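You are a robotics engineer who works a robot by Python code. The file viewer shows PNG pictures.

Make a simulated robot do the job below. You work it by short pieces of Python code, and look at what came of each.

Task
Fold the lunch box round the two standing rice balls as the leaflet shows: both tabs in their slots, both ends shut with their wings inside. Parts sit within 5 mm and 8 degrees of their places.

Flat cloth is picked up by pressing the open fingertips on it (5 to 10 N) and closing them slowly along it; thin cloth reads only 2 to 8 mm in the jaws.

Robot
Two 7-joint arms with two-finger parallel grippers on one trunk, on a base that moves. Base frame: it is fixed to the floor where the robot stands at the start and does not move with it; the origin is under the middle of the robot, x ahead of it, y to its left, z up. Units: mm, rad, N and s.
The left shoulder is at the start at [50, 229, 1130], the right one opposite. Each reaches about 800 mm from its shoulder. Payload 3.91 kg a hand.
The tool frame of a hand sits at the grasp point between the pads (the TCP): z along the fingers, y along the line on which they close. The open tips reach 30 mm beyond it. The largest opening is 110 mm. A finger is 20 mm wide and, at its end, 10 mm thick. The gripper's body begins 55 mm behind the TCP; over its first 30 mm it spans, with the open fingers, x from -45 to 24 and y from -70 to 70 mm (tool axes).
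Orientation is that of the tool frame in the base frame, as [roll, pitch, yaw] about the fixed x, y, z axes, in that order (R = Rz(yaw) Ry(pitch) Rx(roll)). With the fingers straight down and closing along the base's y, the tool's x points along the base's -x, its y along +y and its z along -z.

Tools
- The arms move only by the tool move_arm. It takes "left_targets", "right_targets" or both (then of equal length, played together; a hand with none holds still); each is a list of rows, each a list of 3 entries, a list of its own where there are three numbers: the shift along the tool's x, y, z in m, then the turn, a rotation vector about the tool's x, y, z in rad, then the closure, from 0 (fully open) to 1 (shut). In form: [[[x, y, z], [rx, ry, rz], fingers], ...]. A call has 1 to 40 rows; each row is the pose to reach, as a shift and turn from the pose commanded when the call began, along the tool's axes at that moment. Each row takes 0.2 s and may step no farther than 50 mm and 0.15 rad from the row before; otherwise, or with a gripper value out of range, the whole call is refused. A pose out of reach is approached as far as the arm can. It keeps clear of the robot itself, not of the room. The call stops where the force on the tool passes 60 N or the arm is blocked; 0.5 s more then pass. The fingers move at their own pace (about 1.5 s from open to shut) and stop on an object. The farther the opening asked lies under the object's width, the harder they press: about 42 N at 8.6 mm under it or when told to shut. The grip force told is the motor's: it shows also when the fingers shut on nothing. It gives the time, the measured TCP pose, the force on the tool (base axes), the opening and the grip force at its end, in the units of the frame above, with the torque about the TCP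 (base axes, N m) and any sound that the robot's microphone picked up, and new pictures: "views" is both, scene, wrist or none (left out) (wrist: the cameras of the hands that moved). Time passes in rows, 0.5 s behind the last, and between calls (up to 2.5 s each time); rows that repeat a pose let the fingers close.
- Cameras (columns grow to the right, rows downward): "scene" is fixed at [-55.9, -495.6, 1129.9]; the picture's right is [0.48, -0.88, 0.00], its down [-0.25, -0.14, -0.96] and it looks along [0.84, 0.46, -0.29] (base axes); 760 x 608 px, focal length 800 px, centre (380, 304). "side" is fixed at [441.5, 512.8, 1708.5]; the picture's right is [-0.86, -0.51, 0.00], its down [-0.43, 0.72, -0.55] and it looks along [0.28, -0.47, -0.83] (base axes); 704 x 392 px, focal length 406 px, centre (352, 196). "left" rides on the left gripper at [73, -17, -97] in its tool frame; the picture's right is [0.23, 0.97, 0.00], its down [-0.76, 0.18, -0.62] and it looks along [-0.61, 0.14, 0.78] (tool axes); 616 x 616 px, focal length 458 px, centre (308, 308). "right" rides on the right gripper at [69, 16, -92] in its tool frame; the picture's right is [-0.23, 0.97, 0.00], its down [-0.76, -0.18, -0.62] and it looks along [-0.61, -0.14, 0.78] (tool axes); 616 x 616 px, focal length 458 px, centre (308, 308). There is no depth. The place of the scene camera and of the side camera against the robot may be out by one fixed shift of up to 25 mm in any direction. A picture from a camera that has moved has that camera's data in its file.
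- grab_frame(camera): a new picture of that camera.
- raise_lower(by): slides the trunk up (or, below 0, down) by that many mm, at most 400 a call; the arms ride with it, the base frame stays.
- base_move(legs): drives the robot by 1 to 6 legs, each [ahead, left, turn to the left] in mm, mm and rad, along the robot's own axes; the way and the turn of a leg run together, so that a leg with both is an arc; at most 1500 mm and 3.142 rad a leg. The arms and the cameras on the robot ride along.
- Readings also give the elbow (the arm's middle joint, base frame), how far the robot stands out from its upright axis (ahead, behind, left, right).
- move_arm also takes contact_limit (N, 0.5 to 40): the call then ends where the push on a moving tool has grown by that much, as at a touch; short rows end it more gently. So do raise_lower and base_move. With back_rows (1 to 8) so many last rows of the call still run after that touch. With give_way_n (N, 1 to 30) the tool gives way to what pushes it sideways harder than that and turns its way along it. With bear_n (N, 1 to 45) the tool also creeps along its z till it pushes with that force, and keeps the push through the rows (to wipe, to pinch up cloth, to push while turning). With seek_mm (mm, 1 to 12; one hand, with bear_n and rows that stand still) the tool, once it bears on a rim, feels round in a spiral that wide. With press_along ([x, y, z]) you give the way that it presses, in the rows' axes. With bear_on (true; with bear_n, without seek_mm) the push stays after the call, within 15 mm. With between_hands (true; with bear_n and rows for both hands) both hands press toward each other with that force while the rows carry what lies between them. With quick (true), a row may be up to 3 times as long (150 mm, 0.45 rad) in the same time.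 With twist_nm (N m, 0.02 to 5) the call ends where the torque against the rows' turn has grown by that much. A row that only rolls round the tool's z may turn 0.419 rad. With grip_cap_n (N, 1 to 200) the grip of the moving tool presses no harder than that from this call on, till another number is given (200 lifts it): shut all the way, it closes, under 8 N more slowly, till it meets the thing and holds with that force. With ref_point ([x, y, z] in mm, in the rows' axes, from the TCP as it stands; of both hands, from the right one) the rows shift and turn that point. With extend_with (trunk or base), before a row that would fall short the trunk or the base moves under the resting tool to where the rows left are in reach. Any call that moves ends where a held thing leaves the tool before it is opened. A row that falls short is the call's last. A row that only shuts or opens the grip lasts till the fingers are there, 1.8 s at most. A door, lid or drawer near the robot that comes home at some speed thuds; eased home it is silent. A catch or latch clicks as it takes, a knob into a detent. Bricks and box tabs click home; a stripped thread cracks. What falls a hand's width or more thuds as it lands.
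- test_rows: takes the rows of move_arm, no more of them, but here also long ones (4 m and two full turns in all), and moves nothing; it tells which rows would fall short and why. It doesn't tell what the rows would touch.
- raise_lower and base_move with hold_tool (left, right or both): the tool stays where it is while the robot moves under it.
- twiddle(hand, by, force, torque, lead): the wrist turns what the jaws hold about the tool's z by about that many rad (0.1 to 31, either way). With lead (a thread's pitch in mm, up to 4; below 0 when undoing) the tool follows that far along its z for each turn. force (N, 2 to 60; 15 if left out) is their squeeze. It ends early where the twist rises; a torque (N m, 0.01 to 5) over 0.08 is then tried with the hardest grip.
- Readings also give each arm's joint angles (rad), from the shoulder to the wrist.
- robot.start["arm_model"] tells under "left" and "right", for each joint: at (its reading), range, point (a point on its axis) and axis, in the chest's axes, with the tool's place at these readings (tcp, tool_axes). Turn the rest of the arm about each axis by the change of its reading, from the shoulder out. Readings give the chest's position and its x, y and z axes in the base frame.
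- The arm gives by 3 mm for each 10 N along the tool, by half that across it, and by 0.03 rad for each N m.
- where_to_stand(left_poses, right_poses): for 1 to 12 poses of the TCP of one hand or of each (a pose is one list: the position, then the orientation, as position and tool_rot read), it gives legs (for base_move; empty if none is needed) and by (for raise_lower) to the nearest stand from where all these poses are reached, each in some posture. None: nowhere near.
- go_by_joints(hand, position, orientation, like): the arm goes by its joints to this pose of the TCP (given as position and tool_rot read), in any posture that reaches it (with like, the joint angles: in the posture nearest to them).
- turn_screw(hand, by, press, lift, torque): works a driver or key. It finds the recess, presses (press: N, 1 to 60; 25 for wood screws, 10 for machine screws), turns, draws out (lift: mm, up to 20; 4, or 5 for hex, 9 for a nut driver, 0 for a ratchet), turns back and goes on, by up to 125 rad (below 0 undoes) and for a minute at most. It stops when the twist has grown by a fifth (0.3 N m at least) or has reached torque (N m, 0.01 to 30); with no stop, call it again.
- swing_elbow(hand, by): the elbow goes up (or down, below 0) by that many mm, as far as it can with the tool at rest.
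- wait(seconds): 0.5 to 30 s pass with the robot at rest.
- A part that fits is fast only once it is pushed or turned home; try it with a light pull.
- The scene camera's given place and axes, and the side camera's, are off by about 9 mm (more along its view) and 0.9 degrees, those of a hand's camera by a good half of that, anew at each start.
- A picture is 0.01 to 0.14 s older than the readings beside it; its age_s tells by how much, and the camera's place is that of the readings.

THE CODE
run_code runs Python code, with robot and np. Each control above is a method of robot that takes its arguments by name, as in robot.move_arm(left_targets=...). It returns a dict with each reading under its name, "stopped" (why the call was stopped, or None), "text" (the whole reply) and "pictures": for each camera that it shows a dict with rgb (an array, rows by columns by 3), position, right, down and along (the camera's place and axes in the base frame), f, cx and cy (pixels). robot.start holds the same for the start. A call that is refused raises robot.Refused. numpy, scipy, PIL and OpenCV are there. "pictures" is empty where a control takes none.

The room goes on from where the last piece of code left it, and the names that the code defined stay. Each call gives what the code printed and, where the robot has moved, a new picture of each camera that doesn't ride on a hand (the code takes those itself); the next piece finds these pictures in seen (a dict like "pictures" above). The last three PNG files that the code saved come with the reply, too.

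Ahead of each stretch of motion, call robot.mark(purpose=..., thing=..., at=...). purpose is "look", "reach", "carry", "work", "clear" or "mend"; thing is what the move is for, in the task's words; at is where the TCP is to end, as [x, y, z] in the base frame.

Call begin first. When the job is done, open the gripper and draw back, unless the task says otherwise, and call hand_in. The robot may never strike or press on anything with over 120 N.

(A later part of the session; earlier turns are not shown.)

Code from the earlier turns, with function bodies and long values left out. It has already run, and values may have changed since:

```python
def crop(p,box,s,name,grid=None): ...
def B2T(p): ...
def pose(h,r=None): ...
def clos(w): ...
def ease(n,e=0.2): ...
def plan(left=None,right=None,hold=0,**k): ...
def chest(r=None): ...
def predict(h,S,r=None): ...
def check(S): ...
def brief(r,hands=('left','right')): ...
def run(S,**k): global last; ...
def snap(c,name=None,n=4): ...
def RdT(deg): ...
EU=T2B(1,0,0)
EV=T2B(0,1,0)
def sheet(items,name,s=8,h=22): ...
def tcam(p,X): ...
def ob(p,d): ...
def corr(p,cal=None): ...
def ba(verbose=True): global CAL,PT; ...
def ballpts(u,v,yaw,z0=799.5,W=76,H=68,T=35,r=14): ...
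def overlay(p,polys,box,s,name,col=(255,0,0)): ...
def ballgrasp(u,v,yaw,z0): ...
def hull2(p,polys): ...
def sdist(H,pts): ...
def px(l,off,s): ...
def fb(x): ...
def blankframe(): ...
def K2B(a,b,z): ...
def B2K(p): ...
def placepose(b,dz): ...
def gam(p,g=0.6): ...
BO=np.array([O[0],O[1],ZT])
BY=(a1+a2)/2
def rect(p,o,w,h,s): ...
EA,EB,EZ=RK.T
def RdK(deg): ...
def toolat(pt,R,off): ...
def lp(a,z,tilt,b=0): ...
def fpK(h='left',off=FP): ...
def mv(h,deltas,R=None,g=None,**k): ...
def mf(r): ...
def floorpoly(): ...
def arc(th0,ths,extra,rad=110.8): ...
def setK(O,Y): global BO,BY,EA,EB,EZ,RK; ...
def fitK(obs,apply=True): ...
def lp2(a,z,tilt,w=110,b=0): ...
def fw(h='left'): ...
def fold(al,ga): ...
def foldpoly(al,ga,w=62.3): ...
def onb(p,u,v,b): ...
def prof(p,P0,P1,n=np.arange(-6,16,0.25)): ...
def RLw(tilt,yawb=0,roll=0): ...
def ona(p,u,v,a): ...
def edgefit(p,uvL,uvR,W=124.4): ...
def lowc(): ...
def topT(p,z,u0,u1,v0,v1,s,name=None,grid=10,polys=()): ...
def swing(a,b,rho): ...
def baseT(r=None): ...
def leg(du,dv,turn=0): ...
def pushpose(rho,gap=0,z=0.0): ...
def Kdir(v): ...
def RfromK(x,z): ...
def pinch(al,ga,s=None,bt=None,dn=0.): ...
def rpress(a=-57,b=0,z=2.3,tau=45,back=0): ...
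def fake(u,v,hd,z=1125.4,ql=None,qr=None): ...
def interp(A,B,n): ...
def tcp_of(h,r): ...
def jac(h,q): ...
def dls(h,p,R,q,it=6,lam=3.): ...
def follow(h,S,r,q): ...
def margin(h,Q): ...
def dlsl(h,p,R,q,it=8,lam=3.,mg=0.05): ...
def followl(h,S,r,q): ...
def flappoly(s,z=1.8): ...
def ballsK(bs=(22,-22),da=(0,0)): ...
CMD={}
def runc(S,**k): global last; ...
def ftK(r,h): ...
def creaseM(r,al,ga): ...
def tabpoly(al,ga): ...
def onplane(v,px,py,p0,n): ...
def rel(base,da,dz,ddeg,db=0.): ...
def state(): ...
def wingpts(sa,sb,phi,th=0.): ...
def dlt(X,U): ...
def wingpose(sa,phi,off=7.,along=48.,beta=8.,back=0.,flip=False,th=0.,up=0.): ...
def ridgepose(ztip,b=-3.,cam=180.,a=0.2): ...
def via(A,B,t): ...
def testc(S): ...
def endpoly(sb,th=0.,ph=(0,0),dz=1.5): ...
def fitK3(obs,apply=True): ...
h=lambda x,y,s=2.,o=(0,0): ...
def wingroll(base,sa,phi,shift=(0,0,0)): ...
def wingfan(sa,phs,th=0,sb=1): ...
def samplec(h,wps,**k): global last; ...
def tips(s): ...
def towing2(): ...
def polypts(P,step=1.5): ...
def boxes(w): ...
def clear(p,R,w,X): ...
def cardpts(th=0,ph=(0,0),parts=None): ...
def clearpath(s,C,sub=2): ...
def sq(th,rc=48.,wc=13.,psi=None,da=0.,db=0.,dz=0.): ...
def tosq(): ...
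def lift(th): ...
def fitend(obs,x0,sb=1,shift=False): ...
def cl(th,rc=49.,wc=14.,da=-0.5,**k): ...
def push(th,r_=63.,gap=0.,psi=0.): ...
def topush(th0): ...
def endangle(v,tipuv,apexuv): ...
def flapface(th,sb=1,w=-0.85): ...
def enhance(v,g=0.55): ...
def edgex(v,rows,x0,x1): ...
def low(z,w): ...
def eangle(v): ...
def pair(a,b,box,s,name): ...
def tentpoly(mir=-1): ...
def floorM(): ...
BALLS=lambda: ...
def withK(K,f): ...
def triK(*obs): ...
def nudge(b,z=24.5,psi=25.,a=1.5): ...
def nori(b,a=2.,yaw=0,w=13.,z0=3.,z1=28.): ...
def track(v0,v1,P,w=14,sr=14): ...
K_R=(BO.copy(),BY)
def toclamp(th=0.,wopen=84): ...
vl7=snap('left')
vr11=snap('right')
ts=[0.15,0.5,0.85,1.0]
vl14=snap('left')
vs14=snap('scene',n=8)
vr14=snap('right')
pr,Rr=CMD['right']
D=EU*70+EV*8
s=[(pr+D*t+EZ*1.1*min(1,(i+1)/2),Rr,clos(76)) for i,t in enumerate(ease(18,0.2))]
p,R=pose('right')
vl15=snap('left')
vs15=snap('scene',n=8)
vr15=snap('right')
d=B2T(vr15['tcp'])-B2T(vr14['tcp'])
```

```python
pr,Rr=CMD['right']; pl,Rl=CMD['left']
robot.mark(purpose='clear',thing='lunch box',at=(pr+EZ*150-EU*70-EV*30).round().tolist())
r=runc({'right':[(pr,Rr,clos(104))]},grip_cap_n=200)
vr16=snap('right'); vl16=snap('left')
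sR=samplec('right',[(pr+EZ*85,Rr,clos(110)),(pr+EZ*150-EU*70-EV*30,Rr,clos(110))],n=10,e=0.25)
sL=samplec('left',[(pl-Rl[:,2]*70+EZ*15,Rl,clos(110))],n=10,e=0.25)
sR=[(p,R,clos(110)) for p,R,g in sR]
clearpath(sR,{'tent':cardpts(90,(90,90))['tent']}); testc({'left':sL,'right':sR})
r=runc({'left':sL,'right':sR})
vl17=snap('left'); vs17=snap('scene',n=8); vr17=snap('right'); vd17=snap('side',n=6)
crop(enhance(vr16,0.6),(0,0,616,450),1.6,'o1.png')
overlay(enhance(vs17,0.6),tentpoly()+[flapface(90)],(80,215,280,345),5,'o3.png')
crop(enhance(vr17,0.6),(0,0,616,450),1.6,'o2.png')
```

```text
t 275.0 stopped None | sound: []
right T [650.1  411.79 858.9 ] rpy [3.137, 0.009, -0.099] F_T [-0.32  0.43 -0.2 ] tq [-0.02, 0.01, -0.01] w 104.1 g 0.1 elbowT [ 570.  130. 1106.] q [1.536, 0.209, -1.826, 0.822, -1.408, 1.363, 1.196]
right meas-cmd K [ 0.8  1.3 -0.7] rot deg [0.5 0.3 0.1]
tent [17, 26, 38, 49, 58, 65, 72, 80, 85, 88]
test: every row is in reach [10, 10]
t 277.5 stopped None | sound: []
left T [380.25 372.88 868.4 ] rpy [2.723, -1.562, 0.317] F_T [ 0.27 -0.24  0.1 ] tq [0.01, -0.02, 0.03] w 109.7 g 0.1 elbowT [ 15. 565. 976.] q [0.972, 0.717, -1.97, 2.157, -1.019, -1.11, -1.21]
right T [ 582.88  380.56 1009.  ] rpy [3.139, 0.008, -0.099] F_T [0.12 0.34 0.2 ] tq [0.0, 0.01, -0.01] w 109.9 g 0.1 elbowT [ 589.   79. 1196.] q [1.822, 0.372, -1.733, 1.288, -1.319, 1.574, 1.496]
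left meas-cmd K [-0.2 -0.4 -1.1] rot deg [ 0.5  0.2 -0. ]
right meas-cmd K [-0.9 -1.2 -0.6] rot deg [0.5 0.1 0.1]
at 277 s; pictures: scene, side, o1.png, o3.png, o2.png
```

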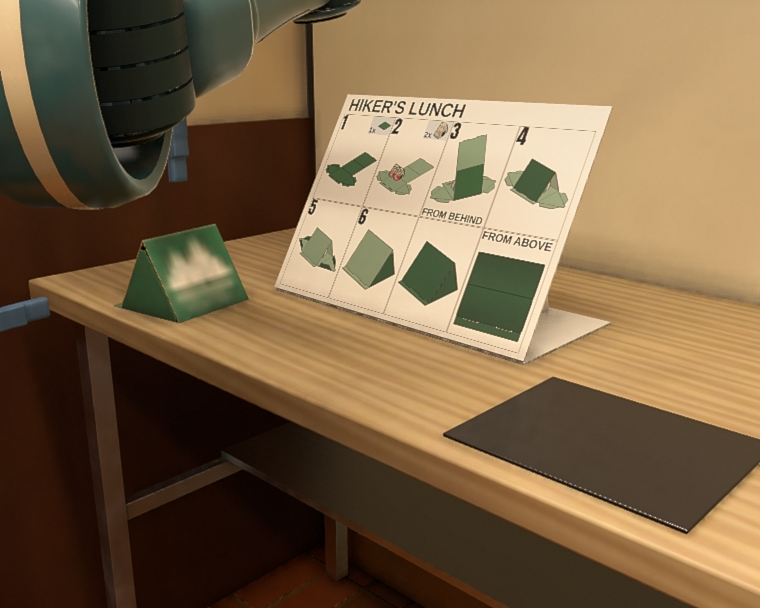

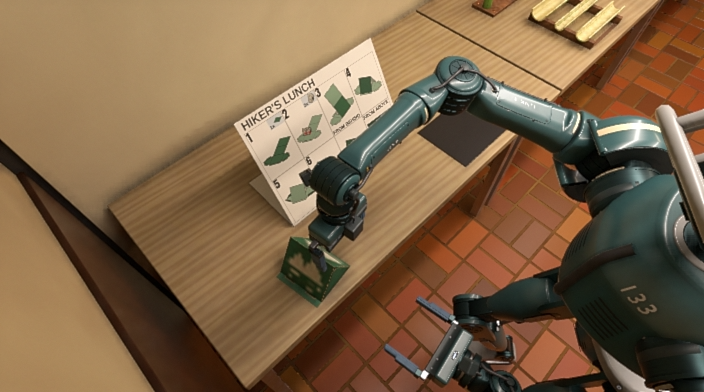

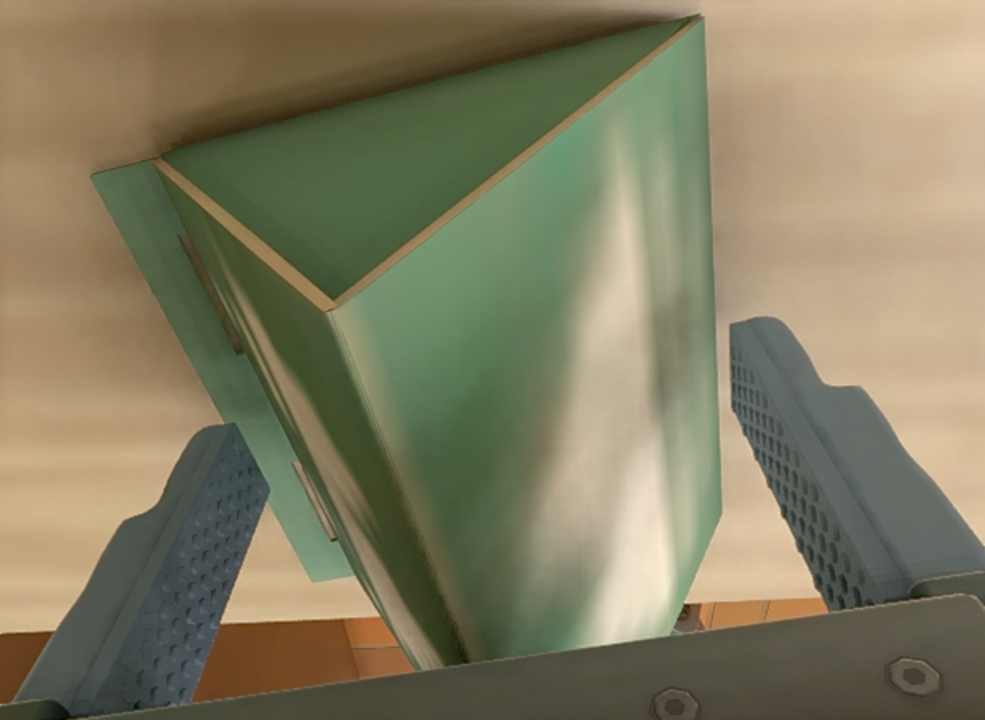

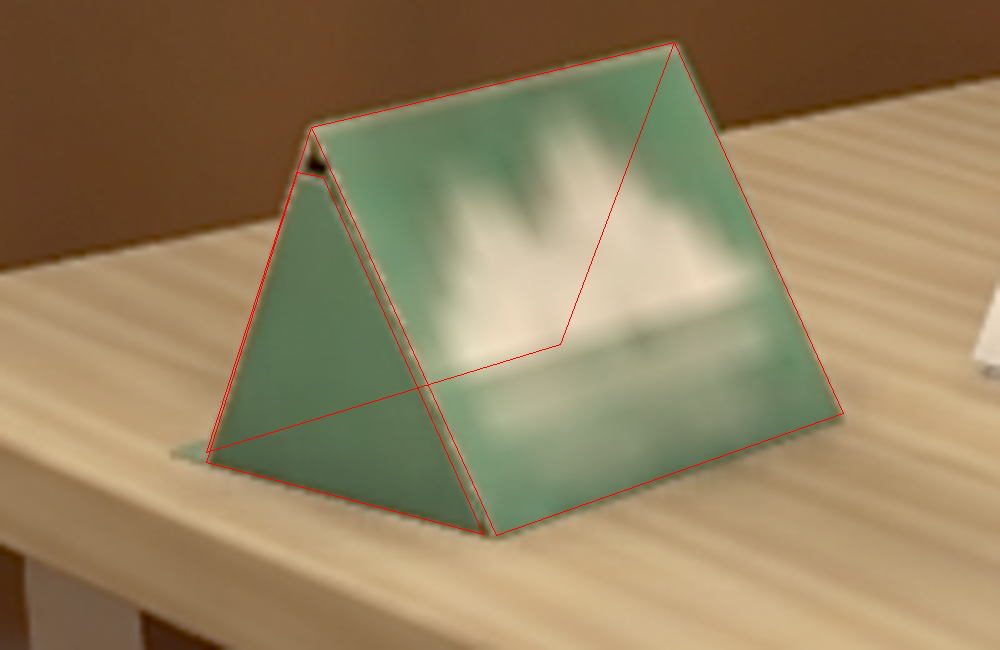

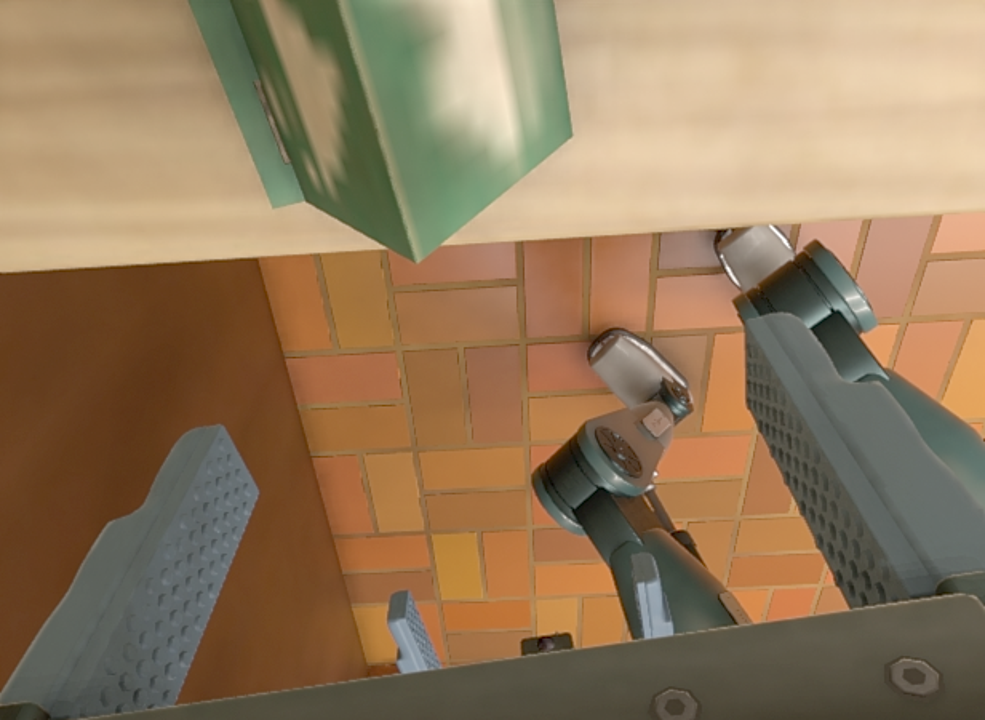

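```python
last=robot.wait(seconds=8); brief(last,[])
vl18=snap('left'); vs18=snap('scene',n=8)
for P in [(0,63.85,86.5),(0,62.4,99.3),(-56,62.4,2)]: track(vs17,vs18,P,w=5,sr=4)
for P in [(0,63.85,86.5),(56,62.4,2)]: track(vl17,vl18,P,w=8,sr=4)
crop(enhance(vl18,0.6),(180,0,420,230),4,'o1.png')
```

```text
t 285.5 stopped None | sound: []
(0, 63.85, 86.5) px [-0.01 -0.03] score 1.0 moved [ 0.14 -0.11  0.  ]
(0, 62.4, 99.3) px [0.02 0.02] score 1.0 moved [-0.12  0.07 -0.  ]
(-56, 62.4, 2) px [-0.02  0.03] score 1.0 moved [-0.08  0.1   0.  ]
(0, 63.85, 86.5) px [-0.25  0.21] score 0.943 moved [0.08 0.1  0.  ]
(56, 62.4, 2) px [-0.04  0.15] score 0.988 moved [0.02 0.06 0.  ]
at 285 s; pictures: scene, side, o1.png
```

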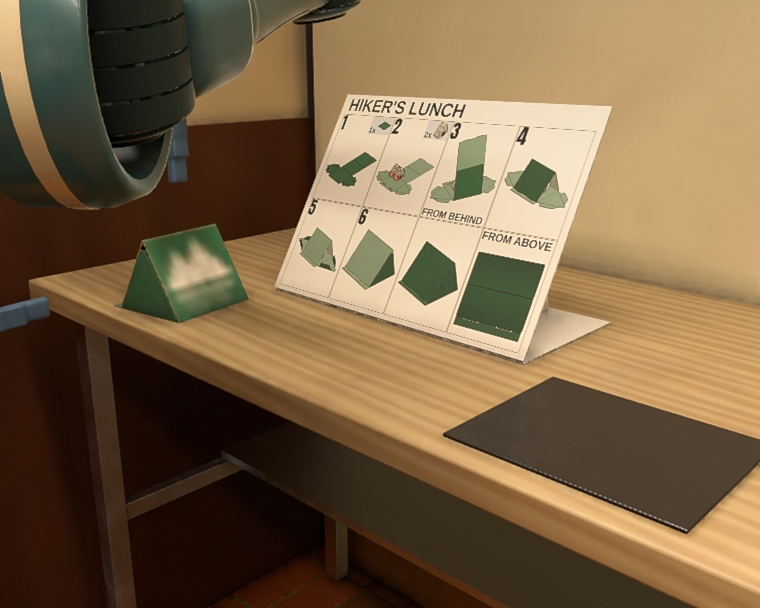

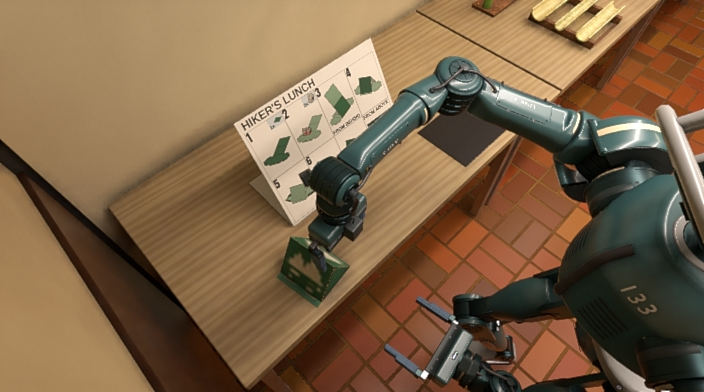

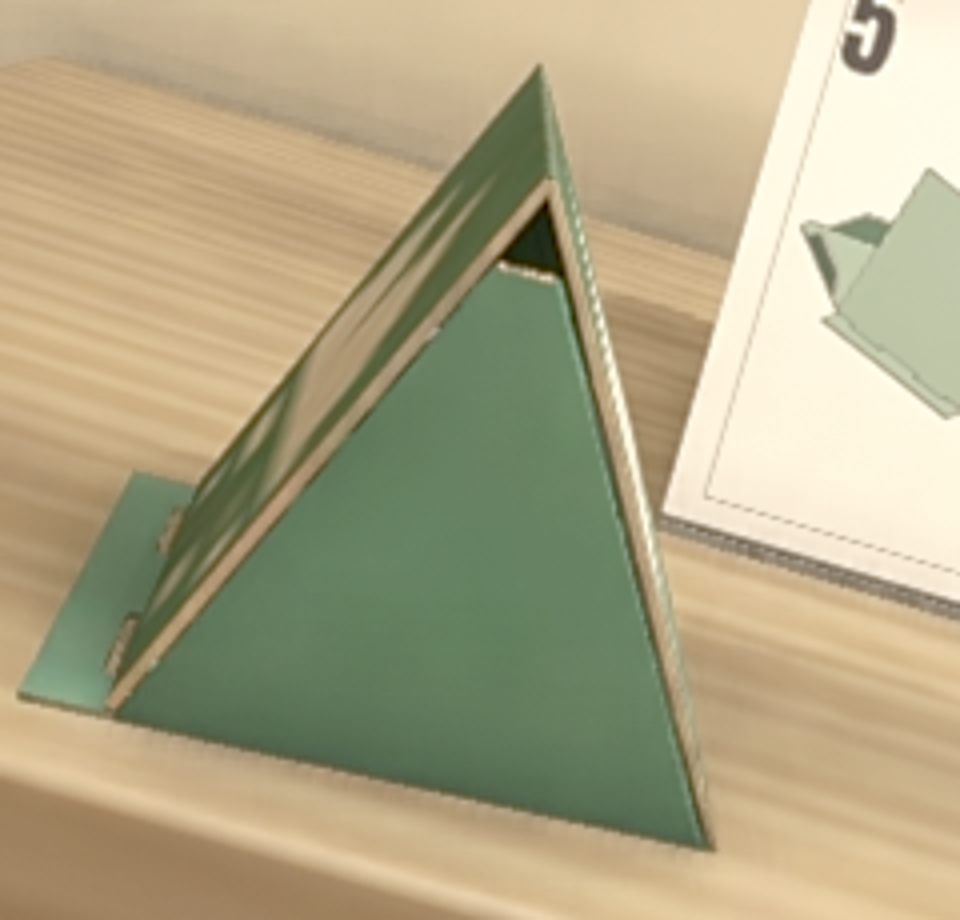

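Request:
hand_in()

```text
Handed in.
```

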